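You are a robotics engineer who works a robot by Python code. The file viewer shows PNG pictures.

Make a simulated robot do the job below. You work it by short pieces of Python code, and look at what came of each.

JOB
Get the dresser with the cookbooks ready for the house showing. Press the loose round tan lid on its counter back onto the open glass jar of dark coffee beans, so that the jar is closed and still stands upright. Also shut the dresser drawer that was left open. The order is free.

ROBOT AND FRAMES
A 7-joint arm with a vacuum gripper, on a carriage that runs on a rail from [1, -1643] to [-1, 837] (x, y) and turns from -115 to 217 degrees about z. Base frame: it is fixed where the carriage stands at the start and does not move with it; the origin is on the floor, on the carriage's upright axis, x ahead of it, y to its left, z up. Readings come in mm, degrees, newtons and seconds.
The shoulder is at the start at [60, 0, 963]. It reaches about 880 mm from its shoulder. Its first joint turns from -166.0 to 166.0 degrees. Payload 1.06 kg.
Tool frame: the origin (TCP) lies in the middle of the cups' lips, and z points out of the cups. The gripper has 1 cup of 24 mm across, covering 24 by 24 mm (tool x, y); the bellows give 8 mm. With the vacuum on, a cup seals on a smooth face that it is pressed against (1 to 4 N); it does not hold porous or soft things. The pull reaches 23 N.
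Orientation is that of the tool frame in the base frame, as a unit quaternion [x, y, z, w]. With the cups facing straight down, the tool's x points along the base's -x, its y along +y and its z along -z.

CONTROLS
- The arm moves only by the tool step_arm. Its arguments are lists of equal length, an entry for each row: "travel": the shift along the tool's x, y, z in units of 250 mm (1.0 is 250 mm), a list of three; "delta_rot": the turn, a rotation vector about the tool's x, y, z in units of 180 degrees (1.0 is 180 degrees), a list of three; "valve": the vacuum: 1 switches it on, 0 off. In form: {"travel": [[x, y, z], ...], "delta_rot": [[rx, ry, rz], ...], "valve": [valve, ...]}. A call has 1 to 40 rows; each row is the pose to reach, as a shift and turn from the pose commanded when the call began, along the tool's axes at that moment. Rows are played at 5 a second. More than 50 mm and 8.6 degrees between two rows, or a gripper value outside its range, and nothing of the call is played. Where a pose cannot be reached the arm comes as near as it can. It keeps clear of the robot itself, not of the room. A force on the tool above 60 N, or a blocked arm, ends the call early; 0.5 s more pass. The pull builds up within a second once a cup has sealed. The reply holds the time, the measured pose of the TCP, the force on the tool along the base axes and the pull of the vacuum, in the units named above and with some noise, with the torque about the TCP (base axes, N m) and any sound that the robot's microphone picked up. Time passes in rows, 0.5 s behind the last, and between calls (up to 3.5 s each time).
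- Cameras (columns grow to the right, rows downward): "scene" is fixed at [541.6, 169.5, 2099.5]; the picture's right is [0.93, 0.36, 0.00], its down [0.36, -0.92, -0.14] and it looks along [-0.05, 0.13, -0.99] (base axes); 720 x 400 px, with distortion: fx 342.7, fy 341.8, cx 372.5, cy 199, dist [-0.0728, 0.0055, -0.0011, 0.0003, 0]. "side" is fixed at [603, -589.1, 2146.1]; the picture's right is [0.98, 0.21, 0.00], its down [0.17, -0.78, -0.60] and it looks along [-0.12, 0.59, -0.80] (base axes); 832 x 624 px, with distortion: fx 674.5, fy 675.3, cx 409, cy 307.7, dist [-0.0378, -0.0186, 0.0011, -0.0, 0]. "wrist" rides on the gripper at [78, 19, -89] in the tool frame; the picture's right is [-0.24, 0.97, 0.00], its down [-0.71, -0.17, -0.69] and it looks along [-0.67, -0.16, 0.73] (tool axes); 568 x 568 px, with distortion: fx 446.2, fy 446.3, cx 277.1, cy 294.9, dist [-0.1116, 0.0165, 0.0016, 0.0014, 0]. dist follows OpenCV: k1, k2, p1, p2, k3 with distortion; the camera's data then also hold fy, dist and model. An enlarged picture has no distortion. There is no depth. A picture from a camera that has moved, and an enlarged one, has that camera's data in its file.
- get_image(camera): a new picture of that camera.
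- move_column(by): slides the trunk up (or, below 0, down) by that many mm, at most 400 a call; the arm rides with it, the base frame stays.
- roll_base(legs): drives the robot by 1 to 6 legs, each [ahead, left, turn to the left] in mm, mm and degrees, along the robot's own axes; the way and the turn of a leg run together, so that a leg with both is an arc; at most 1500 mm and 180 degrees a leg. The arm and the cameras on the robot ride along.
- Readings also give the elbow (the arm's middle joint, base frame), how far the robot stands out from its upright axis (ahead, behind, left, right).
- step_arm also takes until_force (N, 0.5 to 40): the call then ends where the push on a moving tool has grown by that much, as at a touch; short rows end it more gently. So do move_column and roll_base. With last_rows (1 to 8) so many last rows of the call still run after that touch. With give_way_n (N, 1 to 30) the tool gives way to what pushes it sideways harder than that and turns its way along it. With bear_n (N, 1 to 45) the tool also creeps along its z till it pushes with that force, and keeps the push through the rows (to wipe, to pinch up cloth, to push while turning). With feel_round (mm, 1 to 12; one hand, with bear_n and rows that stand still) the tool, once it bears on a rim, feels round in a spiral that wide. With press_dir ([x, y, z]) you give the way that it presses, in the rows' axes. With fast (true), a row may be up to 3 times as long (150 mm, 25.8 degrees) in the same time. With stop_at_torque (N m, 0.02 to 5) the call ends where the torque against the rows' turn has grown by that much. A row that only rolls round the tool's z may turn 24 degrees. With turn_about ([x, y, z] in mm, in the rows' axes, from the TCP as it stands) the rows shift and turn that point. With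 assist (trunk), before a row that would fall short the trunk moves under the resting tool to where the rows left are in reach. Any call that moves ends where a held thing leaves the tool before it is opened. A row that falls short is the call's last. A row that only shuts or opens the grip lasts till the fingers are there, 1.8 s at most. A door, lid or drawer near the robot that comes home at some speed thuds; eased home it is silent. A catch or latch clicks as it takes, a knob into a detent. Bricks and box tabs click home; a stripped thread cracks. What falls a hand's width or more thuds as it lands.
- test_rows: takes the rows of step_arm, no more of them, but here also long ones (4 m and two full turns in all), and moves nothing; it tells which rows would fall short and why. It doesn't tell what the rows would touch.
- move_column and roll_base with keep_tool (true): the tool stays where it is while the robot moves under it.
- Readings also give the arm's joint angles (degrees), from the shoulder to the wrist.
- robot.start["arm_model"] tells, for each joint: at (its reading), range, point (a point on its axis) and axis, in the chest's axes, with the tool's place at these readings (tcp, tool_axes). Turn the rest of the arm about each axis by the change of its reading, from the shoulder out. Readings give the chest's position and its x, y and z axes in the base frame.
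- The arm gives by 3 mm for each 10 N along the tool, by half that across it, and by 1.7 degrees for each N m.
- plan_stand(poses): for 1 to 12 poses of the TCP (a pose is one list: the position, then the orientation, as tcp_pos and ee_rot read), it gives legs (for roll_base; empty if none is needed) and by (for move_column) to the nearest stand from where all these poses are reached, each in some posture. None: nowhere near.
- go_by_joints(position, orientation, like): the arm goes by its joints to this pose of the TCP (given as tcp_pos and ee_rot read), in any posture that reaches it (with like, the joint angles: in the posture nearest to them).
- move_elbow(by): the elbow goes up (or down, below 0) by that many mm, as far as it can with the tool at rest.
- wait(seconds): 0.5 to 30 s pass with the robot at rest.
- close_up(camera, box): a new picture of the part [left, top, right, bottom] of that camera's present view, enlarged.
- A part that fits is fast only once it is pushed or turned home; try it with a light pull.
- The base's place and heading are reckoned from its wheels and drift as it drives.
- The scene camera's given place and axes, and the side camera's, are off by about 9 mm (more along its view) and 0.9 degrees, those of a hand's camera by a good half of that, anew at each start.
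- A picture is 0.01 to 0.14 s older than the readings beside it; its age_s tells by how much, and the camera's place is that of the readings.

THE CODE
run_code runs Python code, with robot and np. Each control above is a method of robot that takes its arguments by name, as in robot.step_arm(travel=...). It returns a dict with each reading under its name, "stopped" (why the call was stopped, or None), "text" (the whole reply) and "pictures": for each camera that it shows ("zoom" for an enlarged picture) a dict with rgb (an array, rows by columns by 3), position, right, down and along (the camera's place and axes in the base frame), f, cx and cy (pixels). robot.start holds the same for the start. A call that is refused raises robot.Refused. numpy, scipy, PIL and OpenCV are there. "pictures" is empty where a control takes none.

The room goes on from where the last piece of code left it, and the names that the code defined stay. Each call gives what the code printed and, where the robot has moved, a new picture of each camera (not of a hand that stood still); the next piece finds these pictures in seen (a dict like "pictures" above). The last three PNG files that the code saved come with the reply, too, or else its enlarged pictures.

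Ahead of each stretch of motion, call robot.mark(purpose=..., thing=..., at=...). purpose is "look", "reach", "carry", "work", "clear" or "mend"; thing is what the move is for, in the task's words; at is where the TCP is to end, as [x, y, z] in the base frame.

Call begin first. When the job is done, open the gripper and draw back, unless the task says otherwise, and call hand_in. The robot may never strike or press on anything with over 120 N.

Request:
begin()

```text
The code runs in /workdir/runs/start0.
t: 0.0
tcp_pos: [419.7, 179.5, 1254.5]
ee_rot: [-0.001, 1.0, 0.0, 0.0]
force: [0.4, -0.7, 0.2]
ft_torque: [0.02, -0.02, -0.02]
pull: 0.0
joint angles: [-23.0, 10.7, 4.6, 55.8, -0.9, 113.5, 27.1]
elbow: [147.6, 39.5, 1281.2]
trunk travel left (down, up): [-370.0, 220.0]
robot x, y, heading: [-0.9, 4.5, -0.3]
stands out: [472.0, 223.0, 1047.0, 1853.0]
chest position: [0.5, 0.4, 962.3]
chest axes: [[1.0, 0.0, 0.0], [0.0, 1.0, 0.0], [0.0, 0.0, 1.0]]
at 0 s; pictures: scene, wrist, side
```

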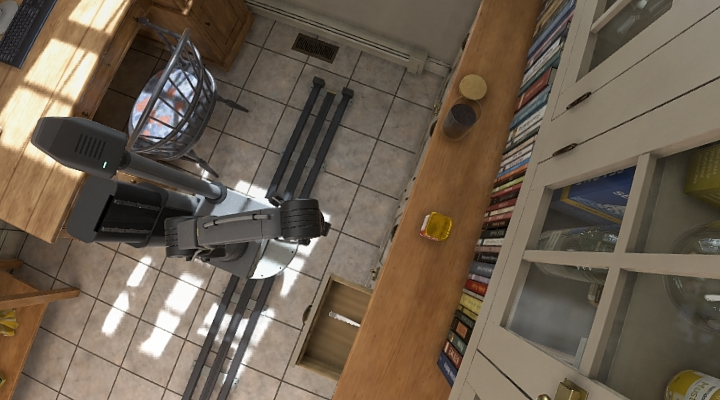

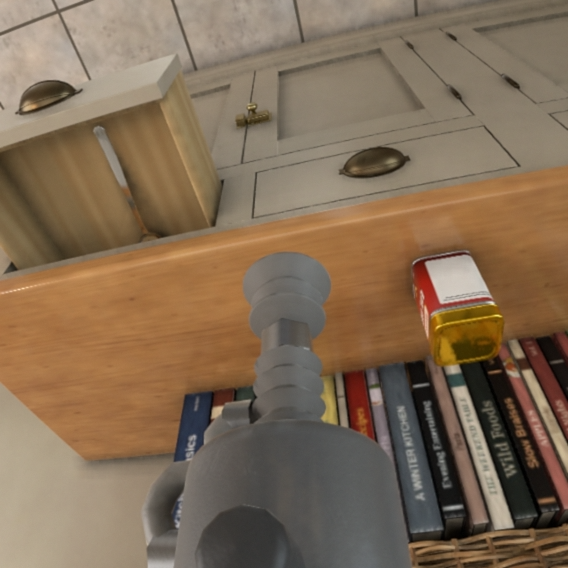

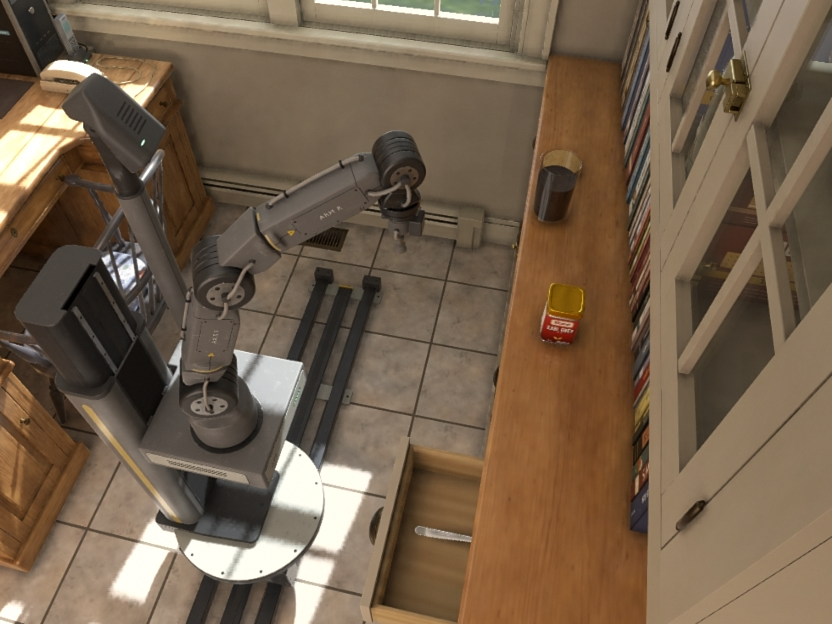

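```python
print(robot.start.keys())
print(robot.start['text'])
print(robot.start['arm_model'])
for k,v in robot.start['pictures'].items():
    print(k,{a:(b if a!='rgb' else b.shape) for a,b in v.items()})
z1=robot.close_up(camera='scene',box=[425,60,515,150])
z2=robot.close_up(camera='side',box=[505,130,615,240])
z3=robot.close_up(camera='side',box=[330,420,534,624])
for z in (z1,z2,z3):
    print({a:(b if a!='rgb' else b.shape) for a,b in z['pictures']['zoom'].items()})
```

```text
dict_keys(['stopped', 'text', 't', 'tcp_pos', 'ee_rot', 'force', 'ft_torque', 'pull', 'joint angles', 'elbow', 'trunk travel left (down, up)', 'robot x, y, heading', 'stands out', 'chest position', 'chest axes', 'pictures', 'arm_model'])
t: 0.0
tcp_pos: [419.7, 179.5, 1254.5]
ee_rot: [-0.001, 1.0, 0.0, 0.0]
force: [0.4, -0.7, 0.2]
ft_torque: [0.02, -0.02, -0.02]
pull: 0.0
joint angles: [-23.0, 10.7, 4.6, 55.8, -0.9, 113.5, 27.1]
elbow: [147.6, 39.5, 1281.2]
trunk travel left (down, up): [-370.0, 220.0]
robot x, y, heading: [-0.9, 4.5, -0.3]
stands out: [472.0, 223.0, 1047.0, 1853.0]
chest position: [0.5, 0.4, 962.3]
chest axes: [[1.0, 0.0, 0.0], [0.0, 1.0, 0.0], [0.0, 0.0, 1.0]]
{'at': [-23.01, 10.73, 4.57, 55.8, -0.93, 113.5, 27.14], 'range': [[-164.0, 164.0], [-84.0, 118.0], [-147.0, 147.0], [2.0, 147.0], [-164.0, 164.0], [-115.0, 115.0], [-172.0, 172.0]], 'point': [[60.0, 0.0, -163.7], [60.0, 0.0, 0.0], [77.0, 7.2, 97.7], [149.0, 41.0, 318.7], [226.9, 80.3, 397.0], [419.8, 179.2, 491.2], [419.8, 179.2, 421.2]], 'axis': [[0.0, 0.0, -1.0], [-0.391, 0.9204, 0.0], [0.1713, 0.0728, 0.9825], [-0.4618, 0.8869, 0.0148], [0.8161, 0.4183, 0.3987], [-0.4561, 0.8899, 0.0], [0.0, 0.0, -1.0]], 'slides': [False, False, False, False, False, False, False], 'tcp': [419.8, 179.2, 293.2], 'tool_axes': [[-1.0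, 0.0001, 0.0], [0.0001, 1.0, 0.0], [0.0, 0.0, -1.0]]}
scene {'position': array([ 541.6,  169.5, 2099.5]), 'right': array([0.9332, 0.3593, 0.    ]), 'down': array([ 0.356 , -0.9246, -0.1356]), 'along': array([-0.0487,  0.1266, -0.9908]), 'f': 342.7, 'cx': 372.5, 'cy': 199.0, 'fy': 341.8, 'dist': array([-0.0728,  0.0055, -0.0011,  0.0003,  0.    ]), 'model': 'radial', 'age_s': 0.086, 'rgb': (400, 720, 3)}
wrist {'position': array([ 341.7,  196.9, 1345.8]), 'right': array([2.339e-01, 9.722e-01, 9.000e-04]), 'down': array([ 0.7085, -0.1711,  0.6847]), 'along': array([ 0.6659, -0.1595, -0.7289]), 'f': 446.2, 'cx': 277.1, 'cy': 294.9, 'fy': 446.3, 'dist': array([-0.1116,  0.0165,  0.0016,  0.0014,  0.    ]), 'model': 'radial', 'age_s': 0.023, 'rgb': (568, 568, 3)}
side {'position': array([ 603. , -589.1, 2146.1]), 'right': array([0.9785, 0.2064, 0.    ]), 'down': array([ 0.1654, -0.7842, -0.5981]), 'along': array([-0.1234,  0.5852, -0.8014]), 'f': 674.5, 'cx': 409.0, 'cy': 307.7, 'fy': 675.3, 'dist': array([-0.0378, -0.0186,  0.0011, -0.    ,  0.    ]), 'model': 'radial', 'age_s': 0.047, 'rgb': (624, 832, 3)}
{'position': array([ 541.6,  169.5, 2099.5]), 'right': array([0.9332, 0.3593, 0.    ]), 'down': array([ 0.356 , -0.9246, -0.1356]), 'along': array([-0.0487,  0.1266, -0.9908]), 'f': 1462.3, 'cx': -63.9, 'cy': 608.8, 'age_s': 0.086, 'rgb': (399, 720, 3)}
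{'position': array([ 603. , -589.1, 2146.1]), 'right': array([0.9785, 0.2064, 0.    ]), 'down': array([ 0.1654, -0.7842, -0.5981]), 'along': array([-0.1234,  0.5852, -0.8014]), 'f': 3803.0, 'cx': -440.0, 'cy': 1008.8, 'age_s': 0.047, 'rgb': (627, 832, 3)}
{'position': array([ 603. , -589.1, 2146.1]), 'right': array([0.9785, 0.2064, 0.    ]), 'down': array([ 0.1654, -0.7842, -0.5981]), 'along': array([-0.1234,  0.5852, -0.8014]), 'f': 2047.0, 'cx': 345.2, 'cy': -340.8, 'age_s': 0.047, 'rgb': (627, 832, 3)}
at 0 s; pictures: 002_zoom.png, 003_zoom.png, 004_zoom.png
```

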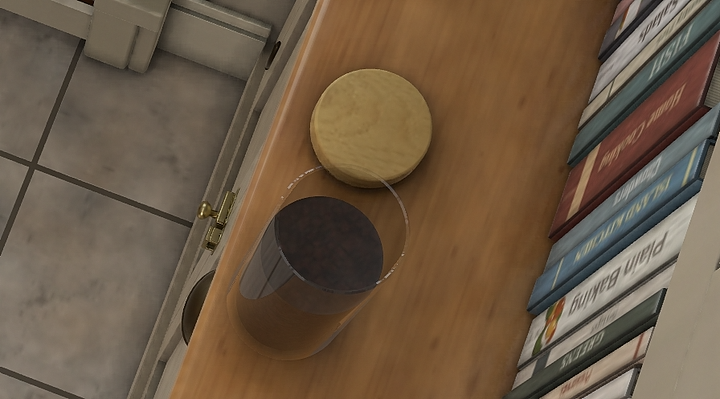

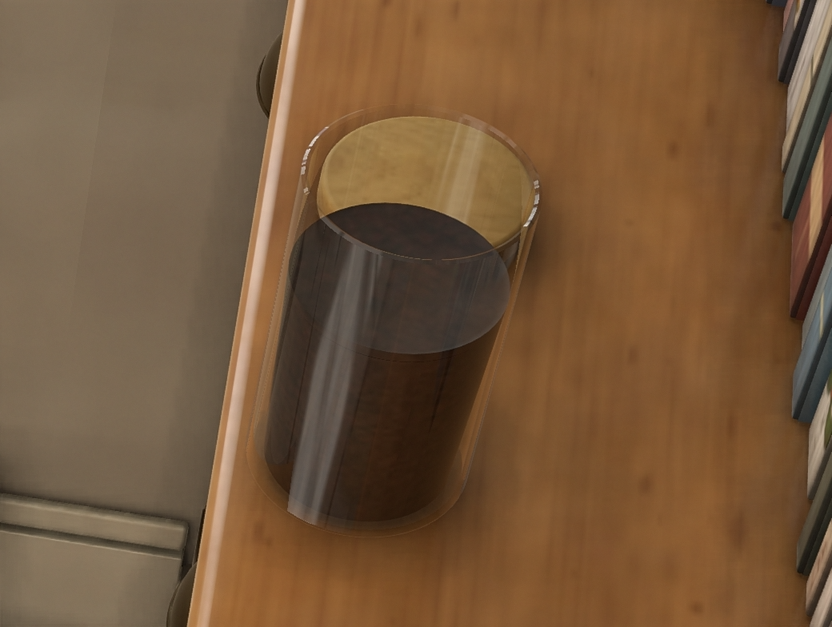

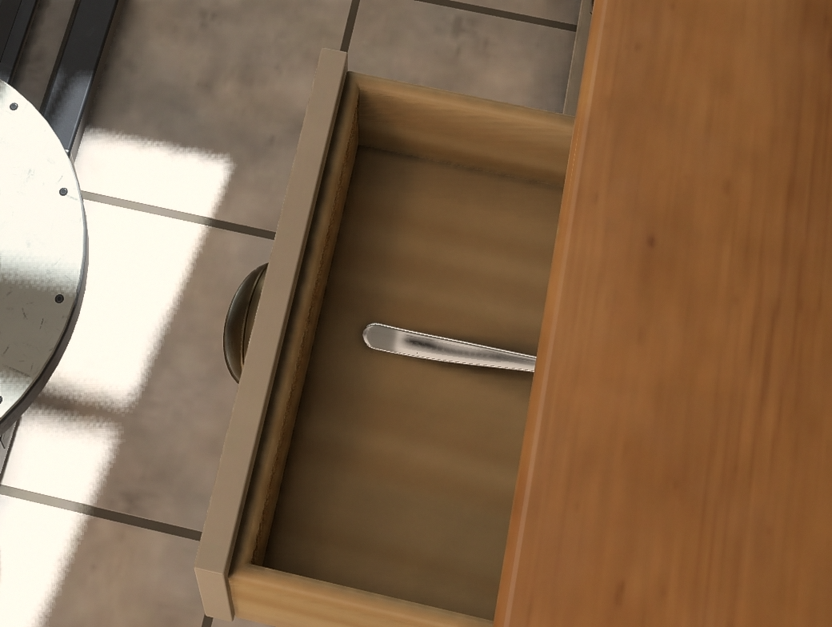

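```python
import cv2
from PIL import Image, ImageDraw
from scipy.spatial.transform import Rotation as R
from scipy.optimize import least_squares
def Kd(c):
    K=np.array([[c['f'],0,c['cx']],[0,c.get('fy',c['f']),c['cy']],[0,0,1.]])
    return K,np.array(c.get('dist',np.zeros(5)),float)
def Rm(c): return np.array([c['right'],c['down'],c['along']],float)
def ray(c,uv):
    K,d=Kd(c)
    p=cv2.undistortPointsIter(np.array([[uv]],float),K,d,None,None,(3,100,1e-10))[0,0]
    v=Rm(c).T@np.array([p[0],p[1],1]); return np.array(c['position'],float),v/np.linalg.norm(v)
def proj(c,P):
    P=np.atleast_2d(np.array(P,float)); K,d=Kd(c)
    q=(P-c['position'])@Rm(c).T
    return cv2.projectPoints(q,np.zeros(3),np.zeros(3),K,d)[0][:,0]
def tri(*obs):
    A=np.zeros((3,3));b=np.zeros(3);rs=[]
    for c,uv in obs:
        o,v=ray(c,uv);M=np.eye(3)-np.outer(v,v);A+=M;b+=M@o;rs.append((o,M))
    P=np.linalg.solve(A,b)
    return P.round(1),[round(float(np.linalg.norm(M@(P-o))),1) for o,M in rs]
def onz(c,uv,z,ax=2):
    o,v=ray(c,uv);return (o+v*(z-o[ax])/v[ax]).round(1)
S0=robot.start['pictures']
Z1,Z2,Z3=[z['pictures']['zoom'] for z in (z1,z2,z3)]
print('lid top',tri((Z1,(372.5,123)),(Z2,(425,186))))
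print('rim',tri((Z1,(342,228)),(Z2,(421,183))))
print('beans',tri((Z1,(322,256)),(Z2,(399,278))))
print('bottom',tri((Z1,(287,304)),(Z2,(358,458))))
W0=S0['wrist']
print('drawer front top corner far (+y) outer',tri((Z3,(322,48)),(W0,(177,54)),(S0['scene'],(329,274))))
print('drawer front top corner far (+y) outer',tri((Z3,(322,48)),(S0['scene'],(329,274))))
print('tin',tri((S0['side'],(566,299)),(S0['scene'],(438,226)),(W0,(467,340))))
z4=robot.close_up(camera='scene',box=[270,260,400,390]);Z4=z4['pictures']['zoom']
z5=robot.close_up(camera='wrist',box=[0,20,280,300]);Z5=z5['pictures']['zoom']
z6=robot.close_up(camera='side',box=[330,120,470,260]);Z6=z6['pictures']['zoom']
```

```text
lid top (array([695.7, 824.8, 957.8]), [19.3, 19.3])
rim (array([ 682.8,  662.3, 1095.4]), [17.5, 17.5])
beans (array([ 682.4,  660.4, 1045.4]), [17.8, 17.8])
bottom (array([682. , 659.5, 940.6]), [18.7, 18.7])
drawer front top corner far (+y) outer (array([442. ,  37.9, 814.1]), [11.9, 19.6, 26.6])
drawer front top corner far (+y) outer (array([445.7,  20.5, 860.6]), [12.4, 12.4])
tin (array([ 727.1,  303.8, 1043.1]), [18.5, 18.8, 5.4])
at 0 s; pictures: 005_zoom.png, 006_zoom.png, 007_zoom.png
```

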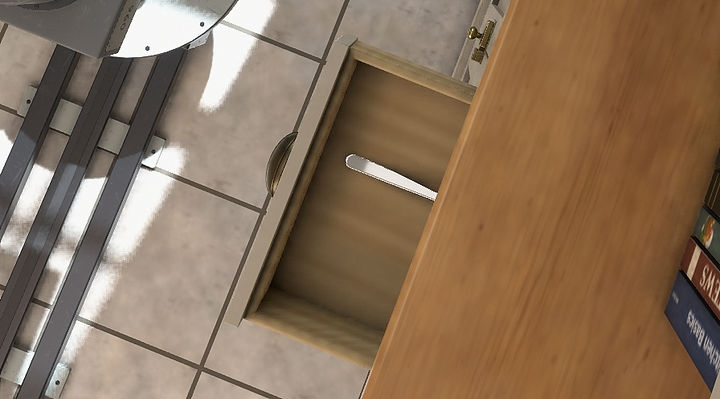

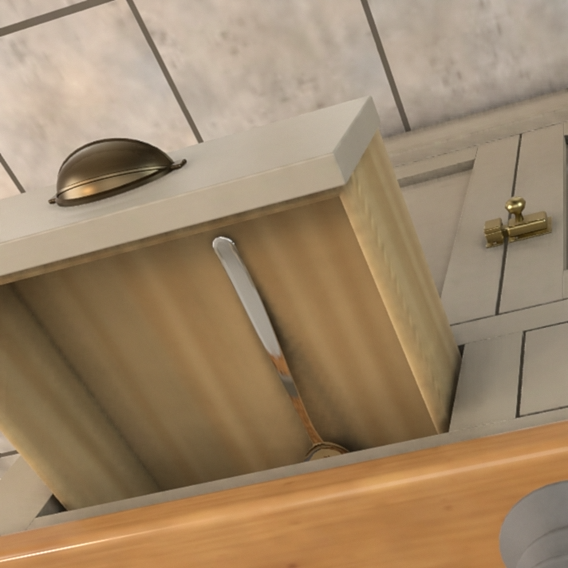

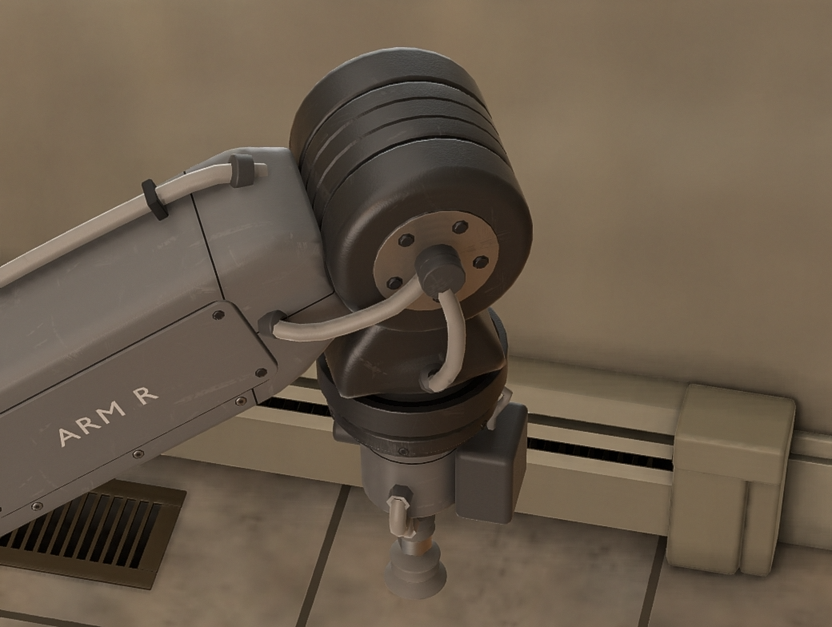

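```python
print('tcp in Z6',proj(Z6,robot.start['tcp_pos']))
Z7=robot.close_up(camera='scene',box=[405,195,465,255])['pictures']['zoom']
Z8=robot.close_up(camera='side',box=[510,265,614,369])['pictures']['zoom']
Z9=robot.close_up(camera='wrist',box=[385,235,525,375])['pictures']['zoom']
```

```text
tcp in Z6 [[403.83191201 586.61264537]]
at 0 s; pictures: 008_zoom.png, 009_zoom.png, 010_zoom.png
```

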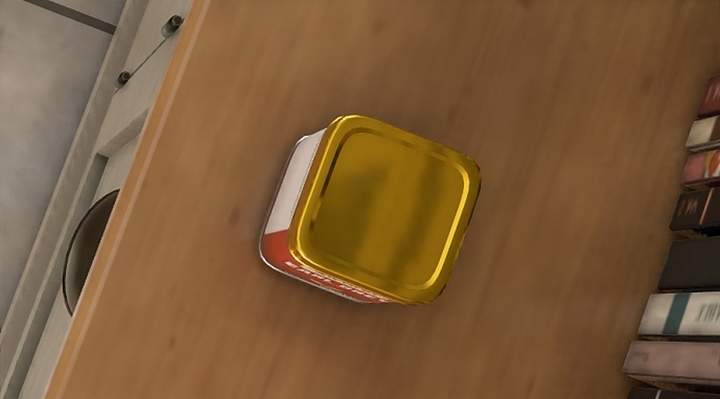

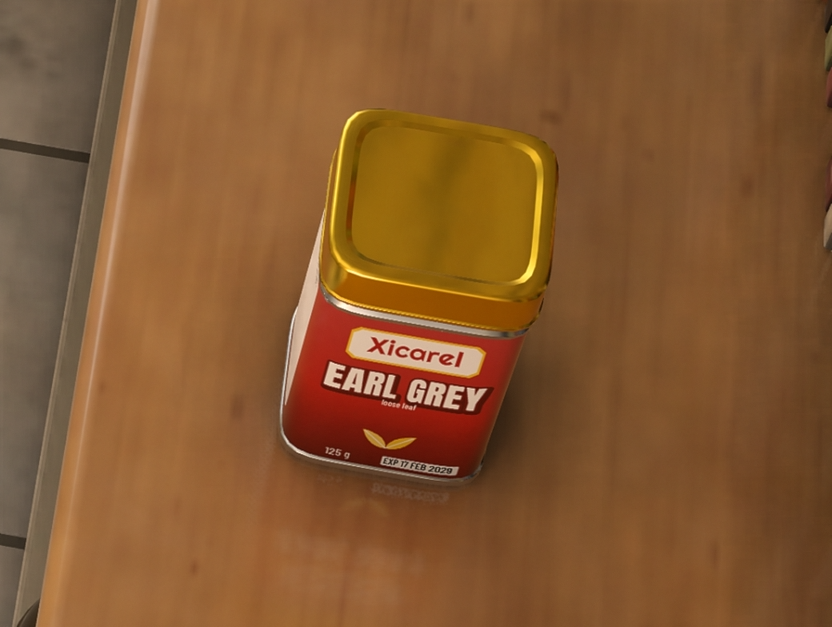

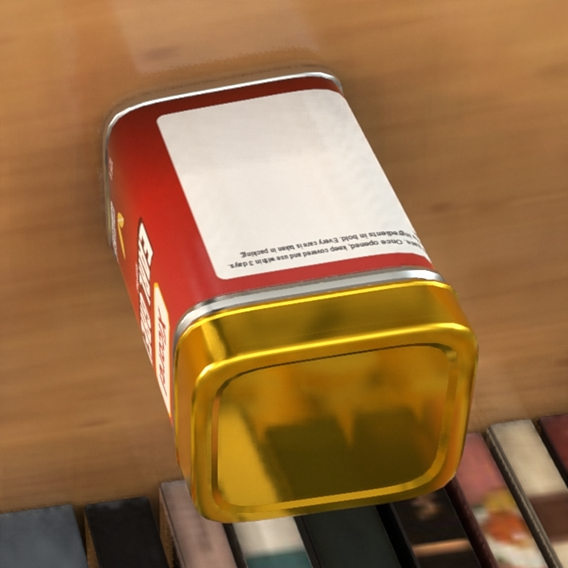

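```python
Z10=robot.close_up(camera='scene',box=[250,50,450,200])['pictures']['zoom']
Z11=robot.close_up(camera='side',box=[270,230,530,490])['pictures']['zoom']
Z12=robot.close_up(camera='scene',box=[250,170,450,320])['pictures']['zoom']
```

```text
at 0 s; pictures: 011_zoom.png, 012_zoom.png, 013_zoom.png
```

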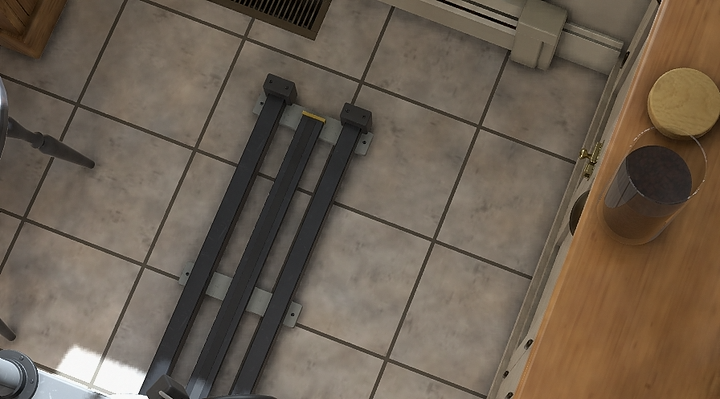

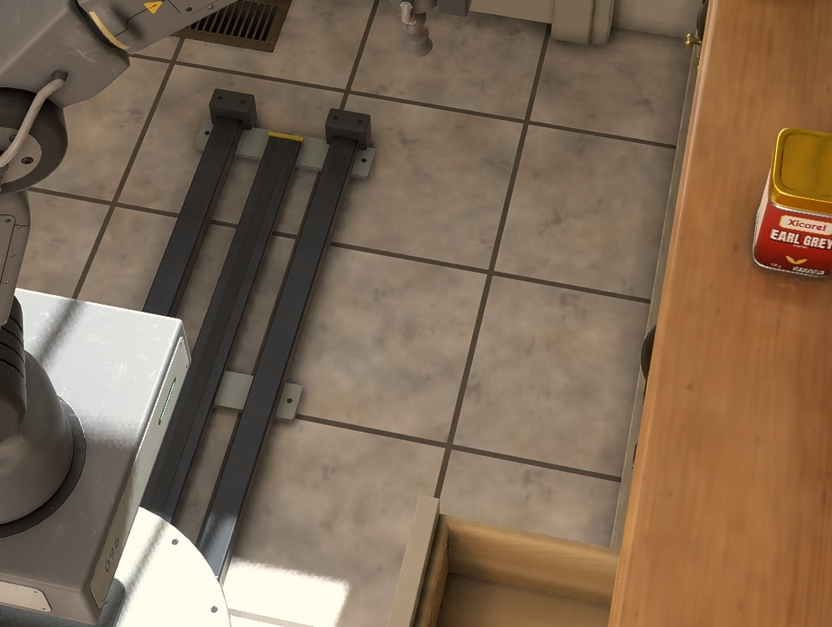

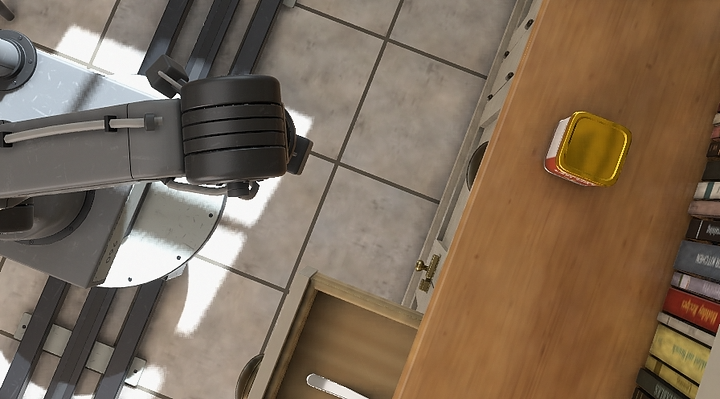

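```python
CN=['scene','side','wrist']
corr={n:np.zeros(6) for n in CN}
def cc(c,name,x=None):
    x=corr[name] if x is None else x
    M=Rm(c); U,_,Vt=np.linalg.svd(M); M=U@Vt
    d=dict(c); d['position']=np.array(c['position'],float)+M.T@x[3:]
    M2=R.from_rotvec(np.radians(x[:3])).as_matrix()@M
    d['right'],d['down'],d['along']=M2
    return d
OBS=[]
def ob(p,*l):
    for n,c,uv,s in l: OBS.append((p,n,c,np.array(uv,float),s))
ob('f1',('scene',Z10,(479,126),1),('side',Z11,(527,122),1))
ob('f2',('scene',Z10,(434,240),1),('side',Z11,(490,272),1))
ob('f3',('scene',Z10,(386,359),1),('side',Z11,(448,446),1),('scene',Z12,(386,39),1))
ob('f4',('scene',Z10,(361,81),1),('side',Z11,(347,91),1))
ob('f5',('scene',Z10,(244,37),1),('side',Z11,(172,62),1))
ob('f6',('scene',Z10,(195,149),1),('side',Z11,(113,203),1))
ob('b1',('scene',Z10,(292.5,314.5),1),('side',Z11,(289.5,400.5),1))
ob('b2',('scene',Z10,(364.5,142.5),1),('side',Z11,(363.5,160.5),1))
ob('b3',('scene',Z10,(261,103),1),('side',Z11,(207,133),1))
ob('yel',('scene',Z10,(314,116),1),('side',Z11,(286,136),1))
ob('c1',('scene',Z12,(210.5,215),1),('side',Z11,(175,542),1))
ob('c2',('scene',Z12,(185,256),1),('side',Z11,(214,609),1))
ob('dc',('scene',Z4,(338,38),2),('side',Z3,(322,48),1.5),('wrist',Z5,(334,154),1.5))
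ob('dc2',('scene',Z4,(223,319),2),('side',Z3,(196,568),1.5))
ob('spoon',('scene',Z4,(346,160),1.5),('side',Z3,(363,335),1.5),('wrist',Z5,(221,237),1.5))
ob('tin',('scene',Z7,(389,210),2),('side',Z8,(445,199),2),('wrist',Z9,(334,425),3))
ob('knob',('scene',Z4,(473,33),1.5),('wrist',Z5,(516,206),1.5))
ob('knob2',('scene',Z1,(205,211),2),('side',Z11,(689,39),1.5))
ob('lid',('scene',Z1,(372.5,123),3),('side',Z2,(425,186),5))
ob('rim',('scene',Z1,(342,228),2),('side',Z2,(421,183),3))
ob('beans',('scene',Z1,(322,256),2),('side',Z2,(399,278),2))
ob('tcp0',('side',Z6,(416,576),3))
KNOWN={'tcp0':(np.array(robot.start['tcp_pos']),np.array([1,1,1.]))}
for f in ['f1','f2','f3','f4','f5','f6']: KNOWN[f]=(np.zeros(3),np.array([1e6,1e6,1.]))
KNOWN['yel']=(np.array([-1,0,0.]),np.array([3,1e6,1e6]))
def ba():
    names=sorted({o[0] for o in OBS}); P0=[]
    for p in names:
        l=[(cc(o[2],o[1]),o[3]) for o in OBS if o[0]==p]
        P0.append(tri(*l)[0] if len(l)>1 else KNOWN[p][0])
    def res(x):
        r=[]
        cs={n:x[6*i:6*i+6] for i,n in enumerate(CN)}
        P=dict(zip(names,x[18:].reshape(-1,3)))
        for n in CN:
            s=np.array([.55,.55,.55,5,5,9])*(0.55 if n=='wrist' else 1); r+=list(cs[n]/s)
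        for p,n,c,uv,s in OBS: r+=list((proj(cc(c,n,cs[n]),P[p])[0]-uv)/s)
        for p,(v,s) in KNOWN.items():
            if p in P: r+=list((P[p]-v)/s)
        return np.array(r)
    sol=least_squares(res,np.r_[np.concatenate([corr[n] for n in CN]),np.ravel(P0)],x_scale='jac')
    for i,n in enumerate(CN): corr[n]=sol.x[6*i:6*i+6]; print(n,corr[n].round(2))
    sd=np.sqrt(np.diag(np.linalg.pinv(sol.jac.T@sol.jac)))[18:].reshape(-1,3)
    P=dict(zip(names,sol.x[18:].reshape(-1,3)))
    for i,p in enumerate(names):
        print(p,P[p].round(1),sd[i].round(1),[tuple((proj(cc(c,n),P[p])[0]-uv).round(1).tolist()) for q,n,c,uv,s in OBS if q==p])
    return P
P=ba()
print(proj(W0,robot.start['tcp_pos']))
Z13=robot.close_up(camera='wrist',box=[230,235,345,350])['pictures']['zoom']
print(proj(Z13,robot.start['tcp_pos']))
```

```text
scene [  0.25  -1.46  -0.49  -3.63 -14.49 -22.5 ]
side [-0.45  0.18 -0.08  0.41 13.14 13.7 ]
wrist [-0.27  0.5   0.22 -1.2  -1.46 -8.95]
b1 [133.1 534.1  27.3] [3.8 6.4 8.9] [(1.8, 0.5), (-1.2, -0.2)]
b2 [ 132.7 1007.1   10.8] [4.  8.5 9.8] [(0.0, 0.0), (-0.0, -0.0)]
b3 [-141.5 1012.5    8.3] [ 4.8  8.8 10.1] [(1.8, 0.6), (-1.3, -0.3)]
beans [ 697.7  703.8 1005.1] [2.8 5.6 5.2] [(-1.0, -0.3), (0.6, -0.0)]
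c1 [213.   35.9 620.9] [3.  3.7 5.7] [(-23.4, -7.2), (14.6, 3.3)]
c2 [257.6 -33.2 647.6] [3.  3.6 5.6] [(7.5, 2.3), (-4.6, -1.0)]
dc [450.1  28.7 843.6] [2.3 2.8 3.9] [(5.7, 5.3), (-2.8, -0.5), (1.0, 0.1)]
dc2 [ 450.6 -317.9  857.3] [3.4 3.6 6.1] [(13.8, 4.0), (-3.9, -0.6)]
f1 [ 3.8290e+02  1.1537e+03 -1.0000e-01] [3.8 6.6 1. ] [(-0.6, 0.4), (0.4, -0.4)]
f2 [3.793e+02 8.376e+02 1.000e-01] [3.5 5.6 1. ] [(-0.4, -0.5), (0.3, 0.3)]
f3 [3.758e+02 5.195e+02 4.000e-01] [3.5 5.  1. ] [(0.9, -1.4), (-0.8, 1.7), (0.9, -1.0)]
f4 [ 6.5900e+01  1.1588e+03 -1.0000e-01] [3.9 6.8 1. ] [(0.4, 0.8), (-0.3, -0.7)]
f5 [-2.5090e+02  1.1619e+03 -1.0000e-01] [4.2 7.5 1. ] [(1.0, 1.3), (-0.8, -1.1)]
f6 [-252.   845.5    0. ] [4.  6.6 1. ] [(2.0, 0.4), (-1.3, -0.2)]
knob [613.6  74.5 511.2] [ 4.2  4.  13.4] [(-0.3, 0.4), (0.3, 0.0)]
knob2 [625.7 956.7 472.3] [3.4 8.  9.2] [(-2.3, -0.6), (1.5, 0.1)]
lid [713.8 879.7 911.6] [3.7 8.5 8.7] [(-1.9, -0.5), (3.0, -0.1)]
rim [ 698.1  707.2 1055.3] [2.9 5.7 5.5] [(-0.5, -0.1), (0.7, -0.0)]
spoon [ 510.5 -121.2  728.1] [2.9 3.2 4.6] [(7.9, -1.7), (-2.5, 0.1), (-2.2, -0.1)]
tcp0 [ 420.6  179.4 1254.3] [0.9 1.  1. ] [(-2.9, -1.2)]
tin [ 742.3  314.9 1028.8] [2.3 3.1 3.5] [(0.8, 1.0), (-0.6, -0.2), (0.5, -0.6)]
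yel [  -2.8 1019.4   27.2] [2.7 8.3 9.2] [(0.9, 0.7), (-0.4, -0.4)]
[[281.68359561 279.17841797]]
[[255.14417467 218.67262129]]
at 0 s; pictures: 014_zoom.png
```

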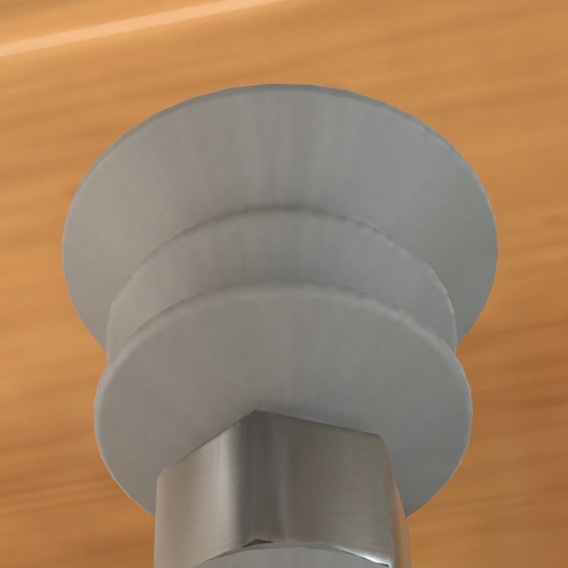

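```python
np.set_printoptions(suppress=True,linewidth=160)
OBS=[o for o in OBS if o[0] not in('c1','c2')]
ob('c1',('scene',Z12,(210.5,215),1),('side',Z11,(214,609),1))
def circ(C,r,n=180):
    a=np.linspace(0,2*np.pi,n,endpoint=False);return np.array(C)+np.c_[r*np.cos(a),r*np.sin(a),0*a]
q=proj(Z13,circ(robot.start['tcp_pos'],12));print(q.min(0),q.max(0),(q.min(0)+q.max(0))/2)
ob('tcp0',('wrist',Z13,(280,238),6))
P=ba()
q=proj(cc(Z13,'wrist'),circ(robot.start['tcp_pos'],12));print(q.min(0),q.max(0))
```

```text
[37.61225098 43.27016831] [472.86775453 371.81396475] [255.24000275 207.54206653]
scene [ 0.19 -1.35  0.22  4.63 -7.21  1.18]
side [-0.11  0.21  0.5   0.81  6.42  2.7 ]
wrist [-0.19  0.34 -0.16 -0.86 -0.39 -7.35]
b1 [136.5 526.8  17.8] [3.7 6.  9. ] [(0.7, 0.2), (-0.4, -0.1)]
b2 [134.5 992.3  13.2] [ 4.   8.3 10. ] [(-0.2, -0.1), (0.2, 0.0)]
b3 [-138.4  994.3   10.3] [ 4.9  8.6 10.2] [(0.8, 0.3), (-0.6, -0.2)]
beans [ 693.9  685.6 1023.7] [2.7 5.2 5. ] [(-0.5, -0.1), (0.3, -0.0)]
c1 [230.8  23.  474.1] [3.1 3.6 6.1] [(-5.3, -1.8), (3.3, 0.8)]
dc [454.2  28.9 835.7] [2.1 2.2 3.4] [(0.1, 3.7), (0.1, -0.5), (0.4, -0.6)]
dc2 [ 455.1 -319.   835.1] [3.2 3.3 6. ] [(5.4, 1.7), (-1.6, -0.3)]
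f1 [ 382.1 1142.8   -0. ] [3.8 6.2 1. ] [(0.2, 0.1), (-0.2, -0.0)]
f2 [381.5 828.3   0. ] [3.4 5.3 1. ] [(-0.2, -0.3), (0.1, 0.2)]
f3 [381.  512.    0.1] [3.3 4.6 1. ] [(0.4, -0.6), (-0.4, 0.6), (0.4, -0.2)]
f4 [  66.3 1143.6   -0. ] [3.9 6.5 1. ] [(0.3, 0.4), (-0.3, -0.3)]
f5 [-248.9 1142.3   -0.1] [4.2 7.2 1. ] [(0.2, 0.8), (-0.2, -0.7)]
f6 [-247.5  827.9    0. ] [3.9 6.3 1. ] [(0.4, 0.1), (-0.3, -0.1)]
knob [622.7  76.5 496. ] [ 4.1  3.6 13.2] [(-0.2, 0.3), (0.2, -0.0)]
knob2 [623.4 940.1 486.9] [3.3 7.7 9.2] [(-1.2, -0.3), (0.8, 0.0)]
lid [708.  855.1 934. ] [3.6 8.2 8.6] [(-0.6, -0.2), (1.0, -0.0)]
rim [ 693.8  687.3 1075. ] [2.8 5.4 5.3] [(-0.1, -0.0), (0.2, -0.0)]
spoon [ 516.4 -122.   716.5] [2.8 2.8 4.3] [(2.5, -1.0), (-0.7, 0.1), (-0.9, 0.1)]
tcp0 [ 419.9  179.4 1254.4] [0.9 0.9 1. ] [(-0.8, -0.3), (0.2, 0.1)]
tin [ 743.5  314.6 1032.3] [2.3 2.4 2.9] [(0.7, -0.7), (-0.7, 0.4), (-0.3, 0.8)]
yel [  -1.4 1004.4   26.8] [2.7 8.1 9.3] [(0.2, 0.2), (-0.1, -0.1)]
[76.38669023 72.75446462] [486.77842568 380.94722221]
at 0 s; pictures: none, as the robot has not moved
```

```python
OBS=[o for o in OBS if o[0] not in('c1',)]
# cup lip extremes as known points for the wrist camera
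Cc=circ(robot.start['tcp_pos'],12,720);q=proj(Z13,Cc)
for nm,i,uv in (('cupL',q[:,0].argmin(),(62.5,250)),('cupR',q[:,0].argmax(),(497,232)),('cupT',q[:,1].argmin(),(278,84))):
    print(nm,q[i])
q0=proj(Z13,robot.start['tcp_pos'])[0]
Z13b=np.array(Z13['rgb']).astype(float)
sat=(Z13b[...,0]-Z13b[...,2])
m=(sat<40).astype(np.uint8)
cn=max(cv2.findContours(m,cv2.RETR_EXTERNAL,cv2.CHAIN_APPROX_NONE)[0],key=len)[:,0]
cn=cn[(cn[:,1]<345)]
print(cv2.fitEllipse(cn.astype(np.float32)), cv2.fitEllipse(q.astype(np.float32)))
w5=cc(Z5,'wrist');w0=cc(W0,'wrist');sc=cc(S0['scene'],'scene');sd=cc(S0['side'],'side')
print('front bottom corner',onz(w5,(372,96),454,0),onz(w5,(372,96),29,1))
print('front top inner',onz(w5,(344,186),835.5))
print('opening top corner',onz(w5,(447,431),835.5),'bottom',onz(w5,(464,345),29,1))
print('handle ends',onz(w5,(52,201),454,0),onz(w5,(184,162),454,0))
for z in (910,920,930):
    print(z,'edge',onz(cc(Z4,'scene'),(440,195),z),onz(cc(Z3,'side'),(541,350),z),onz(w5,(300,505),z),onz(cc(Z1,'scene'),(248,200),z),onz(cc(Z2,'side'),(243,300),z))
print('jar bottom',tri((cc(Z1,'scene'),(287,304)),(cc(Z2,'side'),(358,458))))
print('hinge',tri((sc,(565,150)),(sd,(675,52))),tri((sc,(578,100)),(sd,(672,20))))
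print('book corner',tri((sc,(438,363)),(sd,(631,530)),(w0,(185,394))))
```

```text
cupL [ 37.57958976 208.85780368]
cupR [472.88511562 205.56493889]
cupT [256.67057565  43.26490495]
((279.8886413574219, 249.03790283203125), (329.5631103515625, 434.3634948730469), 88.81597900390625) ((255.23330688476562, 207.54129028320312), (328.5295715332031, 435.3251647949219), 89.21209716796875)
front bottom corner [454.   30.  712.1] [454.7  29.  708.3]
front top inner [472.7  26.7 835.5]
opening top corner [655.3  28.2 835.5] bottom [655.8  29.  703.5]
handle ends [ 454.  -205.2  754.7] [ 454.  -102.5  750.1]
910 edge [632.4 -79.7 910. ] [ 634.9 -171.5  910. ] [643.  -67.1 910. ] [634.5 763.2 910. ] [632.6 784.6 910. ]
920 edge [631.7 -77.6 920. ] [ 634.7 -174.9  920. ] [636.  -61.1 920. ] [633.8 758.2 920. ] [632.4 773.5 920. ]
930 edge [630.9 -75.4 930. ] [ 634.4 -178.4  930. ] [629.1 -55.1 930. ] [633.  753.3 930. ] [632.1 762.3 930. ]
jar bottom (array([695. , 685.3, 916.5]), [0.5, 0.5])
hinge (array([ 818.4,  463.1, 1523.1]), [0.7, 0.7]) (array([ 816.9,  566.8, 1521.4]), [0.8, 0.8])
book corner (array([ 916. , -105.4,  917.8]), [2.0, 0.6, 2.5])
at 0 s; pictures: none, as the robot has not moved
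```

```python
OBS=[o for o in OBS if not(o[0]=='tcp0' and o[1]=='wrist')]
qc=(q.min(0)+q.max(0))/2
for nm,i in (('cupL',q[:,0].argmin()),('cupR',q[:,0].argmax()),('cupT',q[:,1].argmin())):
    ob(nm,('wrist',Z13,(q[i]-qc)*0.999+np.array([279.9,249.0]),2)); KNOWN[nm]=(Cc[i],np.ones(3)*.25)
P=ba()
AM=robot.start['arm_model']
q_at=np.array(AM['at']);PT=np.array(AM['point']);AX=np.array(AM['axis']);AX/=np.linalg.norm(AX,axis=1)[:,None];RG=np.array(AM['range'])
def fk(qq,chest):
    Rr=np.eye(3);t=np.zeros(3);pts=[]
    for i in range(7):
        pts.append(Rr@PT[i]+t+chest)
        Ri=R.from_rotvec(AX[i]*np.radians(qq[i]-q_at[i])).as_matrix()
        t=Rr@(PT[i]-Ri@PT[i])+t;Rr=Rr@Ri
    return Rr@np.array(AM['tcp'])+t+chest,R.from_matrix(Rr@np.array(AM['tool_axes']).T),np.array(pts)
def ik(p,r,q0,chest):
    def f(qq):
        a,b,_=fk(qq,chest);return np.r_[a-p,(b*r.inv()).as_rotvec()*300,(qq-q0)*0.02,qq[2]*0.005]
    s=least_squares(f,np.clip(q0,RG[:,0]+.01,RG[:,1]-.01),bounds=(RG[:,0],RG[:,1]));return s.x,np.linalg.norm(s.fun[:6])
DOWN=R.from_quat([0,1,0,0])
cmd_p=np.array([420.,179.5,1255.]);cmd_r=DOWN
def rows(ps,rs,valve,p0=None,r0=None):
    p0=cmd_p if p0 is None else p0; r0=cmd_r if r0 is None else r0
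    return dict(travel=[(r0.inv().apply(np.array(p)-p0)/250).tolist() for p in ps],
      delta_rot=[((r0.inv()*r).as_rotvec()/np.pi).tolist() for r in rs],valve=[valve]*len(ps) if np.isscalar(valve) else list(valve))
from scipy.special import comb
def bez(C,s):
    C=np.array(C,float);n=len(C)-1
    u=np.linspace(0,1,500);B=sum(comb(n,i)*((u**i)*(1-u)**(n-i))[:,None]*C[i] for i in range(n+1))
    L=np.r_[0,np.cumsum(np.linalg.norm(np.diff(B,axis=0),axis=1))]
    return np.c_[[np.interp(s*L[-1],L,B[:,k]) for k in range(3)]].T
def ease(n,a=0.25):
    t=(np.arange(n)+.5)/n;v=np.minimum(1,np.minimum(t,1-t)/a);v=np.sin(v*np.pi/2);return np.cumsum(v)/v.sum()
def slerp(r0,r1,s): 
    v=(r0.inv()*r1).as_rotvec();return [r0*R.from_rotvec(v*k) for k in s]
def sim(ps,rs,q0,chest,every=1):
    qq=np.array(q0,float)
    for i,(p,r) in enumerate(zip(ps,rs)):
        qq,e=ik(p,r,qq,chest);pts=fk(qq,chest)[2]
        if i%every==0 or i==len(ps)-1: print(i,np.round(p),qq.round(),round(e,1),'elb',pts[3].round(),'wr',pts[5].round(),'cam',(p+r.apply([78,19,-89])).round())
    return qq
chest=np.array(robot.start['chest position'])
FWD=R.from_euler('y',-90,degrees=True)*DOWN
print(FWD.as_matrix().round(2))
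s=ease(24)
ps=bez([cmd_p,(420,-120,1200),(350,-250,950),(330,-250,775),(430,-250,775)],s)
rs=slerp(DOWN,FWD,s)
qq=sim(ps,rs,q_at,chest)
sim([np.array([x,-250,775]) for x in range(450,680,40)],[FWD]*6,qq,chest)
print(robot.test_rows(**rows(list(ps)+[(660,-250,775)],rs+[FWD],0))['text'])
```

```text
scene [ 0.17 -1.36  0.5   5.96 -4.66 12.15]
side [0.02 0.23 0.55 1.52 4.28 5.61]
wrist [-0.31  0.23 -0.22 -0.92 -1.46 -2.62]
b1 [138.  524.1  15.5] [3.6 5.9 9. ] [(-0.1, -0.0), (0.1, 0.0)]
b2 [135.6 987.   12.8] [ 4.   8.2 10. ] [(-0.4, -0.1), (0.3, 0.1)]
b3 [-135.4  986.6   12.6] [ 4.8  8.5 10.3] [(0.5, 0.2), (-0.4, -0.1)]
beans [ 692.9  681.  1024.7] [2.7 5.1 5. ] [(0.3, 0.1), (-0.1, 0.0)]
cupL [ 416.2  167.8 1254.5] [0.2 0.2 0.2] [(0.7, -0.2)]
cupR [ 421.7  191.5 1254.6] [0.2 0.2 0.2] [(-0.8, -0.4)]
cupT [ 407.9  182.3 1254.4] [0.2 0.2 0.2] [(0.0, 0.5)]
dc [455.3  30.  832.2] [1.9 2.  3.4] [(-1.9, 2.7), (1.5, -0.5), (-0.0, -0.9)]
dc2 [ 455.8 -317.6  828.4] [3.1 3.2 6. ] [(1.7, 0.5), (-0.5, -0.1)]
f1 [ 382.1 1137.4   -0. ] [3.8 5.9 1. ] [(0.4, 0.4), (-0.3, -0.3)]
f2 [382.1 824.2  -0. ] [3.3 5.  1. ] [(-0.4, -0.0), (0.3, -0.0)]
f3 [382.4 509.4   0. ] [3.3 4.4 1. ] [(-0.1, -0.4), (0.2, 0.2), (-0.1, 0.0)]
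f4 [  67.4 1137.3   -0. ] [3.8 6.3 1. ] [(0.3, 0.3), (-0.3, -0.2)]
f5 [-246.5 1135.    -0.1] [4.1 7.  1. ] [(0.1, 0.5), (-0.1, -0.4)]
f6 [-244.7  822.1    0. ] [3.8 6.2 1. ] [(-0.1, -0.3), (0.1, 0.3)]
knob [626.   77.4 484.2] [ 4.   3.4 13.4] [(-0.2, 0.3), (0.2, -0.0)]
knob2 [622.6 936.4 485.9] [3.3 7.6 9.3] [(-0.8, -0.2), (0.5, 0.0)]
lid [706.3 849.4 935. ] [3.6 8.2 8.7] [(0.2, 0.1), (-0.3, 0.0)]
rim [ 692.5  682.3 1076.1] [2.8 5.3 5.3] [(0.5, 0.1), (-0.7, 0.0)]
spoon [ 517.7 -120.7  711.5] [2.7 2.6 4.2] [(0.4, -1.5), (0.7, 0.2), (-1.0, -0.2)]
tcp0 [ 420.   179.2 1254.1] [0.9 1.  1. ] [(-0.9, -1.9)]
tin [ 743.3  314.7 1029.9] [2.2 2.1 2.7] [(0.1, -1.1), (-0.7, 1.6), (1.2, 2.0)]
yel [ -0.4 999.4  25.4] [2.7 8.  9.3] [(0.0, -0.1), (-0.1, 0.1)]
[[-0.  0.  1.]
 [ 0.  1.  0.]
 [-1.  0. -0.]]
0 [ 420.  175. 1254.] [-23.  10.   4.  57.  -1. 112.  26.] 0.0 elb [ 144.   38. 1283.] wr [ 418.  175. 1452.] cam [ 341.  194. 1342.]
1 [ 420.  161. 1251.] [-22.   7.   3.  62.  -1. 109.  25.] 0.0 elb [ 131.   31. 1287.] wr [ 412.  161. 1449.] cam [ 338.  180. 1337.]
2 [ 420.  139. 1246.] [-20.   3.   2.  67.  -2. 105.  22.] 0.0 elb [ 110.   20. 1291.] wr [ 402.  139. 1443.] cam [ 334.  158. 1328.]
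3 [ 419.  111. 1238.] [-19.  -2.   0.  75.  -3.  99.  18.] 0.0 elb [  84.    8. 1295.] wr [ 388.  111. 1433.] cam [ 328.  130. 1314.]
4 [ 417.   79. 1226.] [-17.  -7.  -2.  83.  -4.  92.  14.] 0.0 elb [  56.   -3. 1296.] wr [ 372.   79. 1419.] cam [ 321.   98. 1295.]
5 [ 414.   45. 1211.] [-15. -13.  -5.  91.  -4.  84.  10.] 0.0 elb [  27.  -12. 1294.] wr [ 355.   45. 1400.] cam [ 313.   64. 1273.]
6 [ 411.   13. 1194.] [-14. -17.  -8.  99.  -5.  76.   6.] 0.0 elb [  -0.  -20. 1290.] wr [ 337.   13. 1377.] cam [ 305.   32. 1247.]
7 [ 407.  -19. 1174.] [-13. -22. -11. 106.  -5.  68.   2.] 0.0 elb [ -25.  -26. 1284.] wr [ 318.  -19. 1351.] cam [ 298.    0. 1219.]
8 [ 403.  -48. 1152.] [-12. -26. -15. 113.  -5.  60.  -2.] 0.0 elb [ -46.  -31. 1277.] wr [ 300.  -48. 1322.] cam [ 290.  -29. 1188.]
9 [ 398.  -76. 1128.] [-11. -29. -19. 120.  -5.  52.  -7.] 0.0 elb [ -65.  -36. 1269.] wr [ 282.  -76. 1289.] cam [ 283.  -57. 1155.]
10 [ 393. -102. 1103.] [-11. -32. -25. 127.  -5.  43. -12.] 0.0 elb [ -80.  -43. 1262.] wr [ 265. -102. 1253.] cam [ 276.  -83. 1120.]
11 [ 388. -126. 1075.] [-13. -34. -31. 133.  -4.  34. -18.] 0.0 elb [ -92.  -54. 1254.] wr [ 248. -126. 1215.] cam [ 270. -107. 1083.]
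12 [ 382. -148. 1046.] [-16. -37. -40. 138.  -5.  25. -24.] 0.0 elb [-102.  -72. 1244.] wr [ 232. -148. 1174.] cam [ 264. -129. 1044.]
13 [ 377. -169. 1015.] [-22. -40. -51. 143.  -7.  16. -30.] 0.0 elb [-111.  -99. 1231.] wr [ 217. -169. 1131.] cam [ 260. -150. 1004.]
14 [ 373. -187.  983.] [-28. -45. -64. 147. -11.   8. -36.] 0.0 elb [-119. -134. 1209.] wr [ 203. -187. 1086.] cam [ 256. -168.  963.]
15 [ 369. -204.  950.] [-35. -51. -78. 147. -18.   2. -40.] 8.2 elb [-125. -177. 1175.] wr [ 196. -212. 1043.] cam [ 254. -185.  921.]
16 [ 366. -218.  916.] [-40. -60. -90. 147. -25.  -3. -46.] 10.8 elb [-135. -214. 1127.] wr [ 188. -229.  993.] cam [ 254. -199.  878.]
17 [ 365. -230.  881.] [ -42.  -70. -100.  147.  -32.   -8.  -53.] 4.8 elb [-146. -238. 1070.] wr [ 179. -235.  941.] cam [ 257. -211.  834.]
18 [ 368. -239.  846.] [ -43.  -81. -108.  145.  -39.   -9.  -58.] 0.0 elb [-156. -250. 1002.] wr [ 175. -239.  891.] cam [ 264. -220.  790.]
19 [ 376. -246.  814.] [ -47.  -84. -117.  141.  -69.  -16.  -36.] 0.0 elb [-140. -265.  980.] wr [ 181. -246.  844.] cam [ 277. -227.  750.]
20 [ 392. -249.  789.] [ -54.  -84. -123.  136.  -78.  -25.  -29.] 0.0 elb [-108. -287.  977.] wr [ 195. -249.  807.] cam [ 296. -230.  719.]
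21 [ 411. -250.  778.] [ -61.  -84. -127.  132.  -79.  -33.  -28.] 0.0 elb [ -76. -304.  975.] wr [ 213. -250.  786.] cam [ 319. -231.  703.]
22 [ 425. -250.  775.] [ -65.  -84. -128.  130.  -78.  -36.  -28.] 0.0 elb [ -55. -312.  974.] wr [ 227. -250.  777.] cam [ 335. -231.  698.]
23 [ 430. -250.  775.] [ -66.  -84. -128.  130.  -78.  -38.  -28.] 0.0 elb [ -48. -315.  974.] wr [ 232. -250.  775.] cam [ 341. -231.  697.]
0 [ 450 -250  775] [ -70.  -84. -127.  128.  -74.  -39.  -29.] 0.0 elb [ -26. -321.  974.] wr [ 252. -250.  775.] cam [ 361. -231.  697.]
1 [ 490 -250  775] [ -77.  -84. -126.  123.  -68.  -40.  -31.] 0.0 elb [  17. -330.  975.] wr [ 292. -250.  775.] cam [ 401. -231.  697.]
2 [ 530 -250  775] [ -84.  -84. -125.  118.  -64.  -41.  -31.] 0.0 elb [  58. -333.  976.] wr [ 332. -250.  775.] cam [ 441. -231.  697.]
3 [ 570 -250  775] [ -91.  -84. -125.  112.  -60.  -41.  -30.] 0.0 elb [  98. -331.  976.] wr [ 372. -250.  775.] cam [ 481. -231.  697.]
4 [ 610 -250  775] [ -98.  -84. -125.  105.  -58.  -41.  -29.] 0.0 elb [ 136. -324.  976.] wr [ 412. -250.  775.] cam [ 521. -231.  697.]
5 [ 650 -250  775] [-104.  -84. -125.   98.  -56.  -40.  -26.] 0.0 elb [ 173. -313.  976.] wr [ 452. -250.  775.] cam [ 561. -231.  697.]
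would fall short: row 16, 17, 18, 19, 20, 21, 22 (row 16: joint 4 at its end (1 is at the shoulder); short by 29.0 mm and 4.0 degrees; another posture of the arm reaches the last pose; with assist the robot looks for a place from which the rows are in reach)
at 0 s; pictures: scene, wrist, side
```

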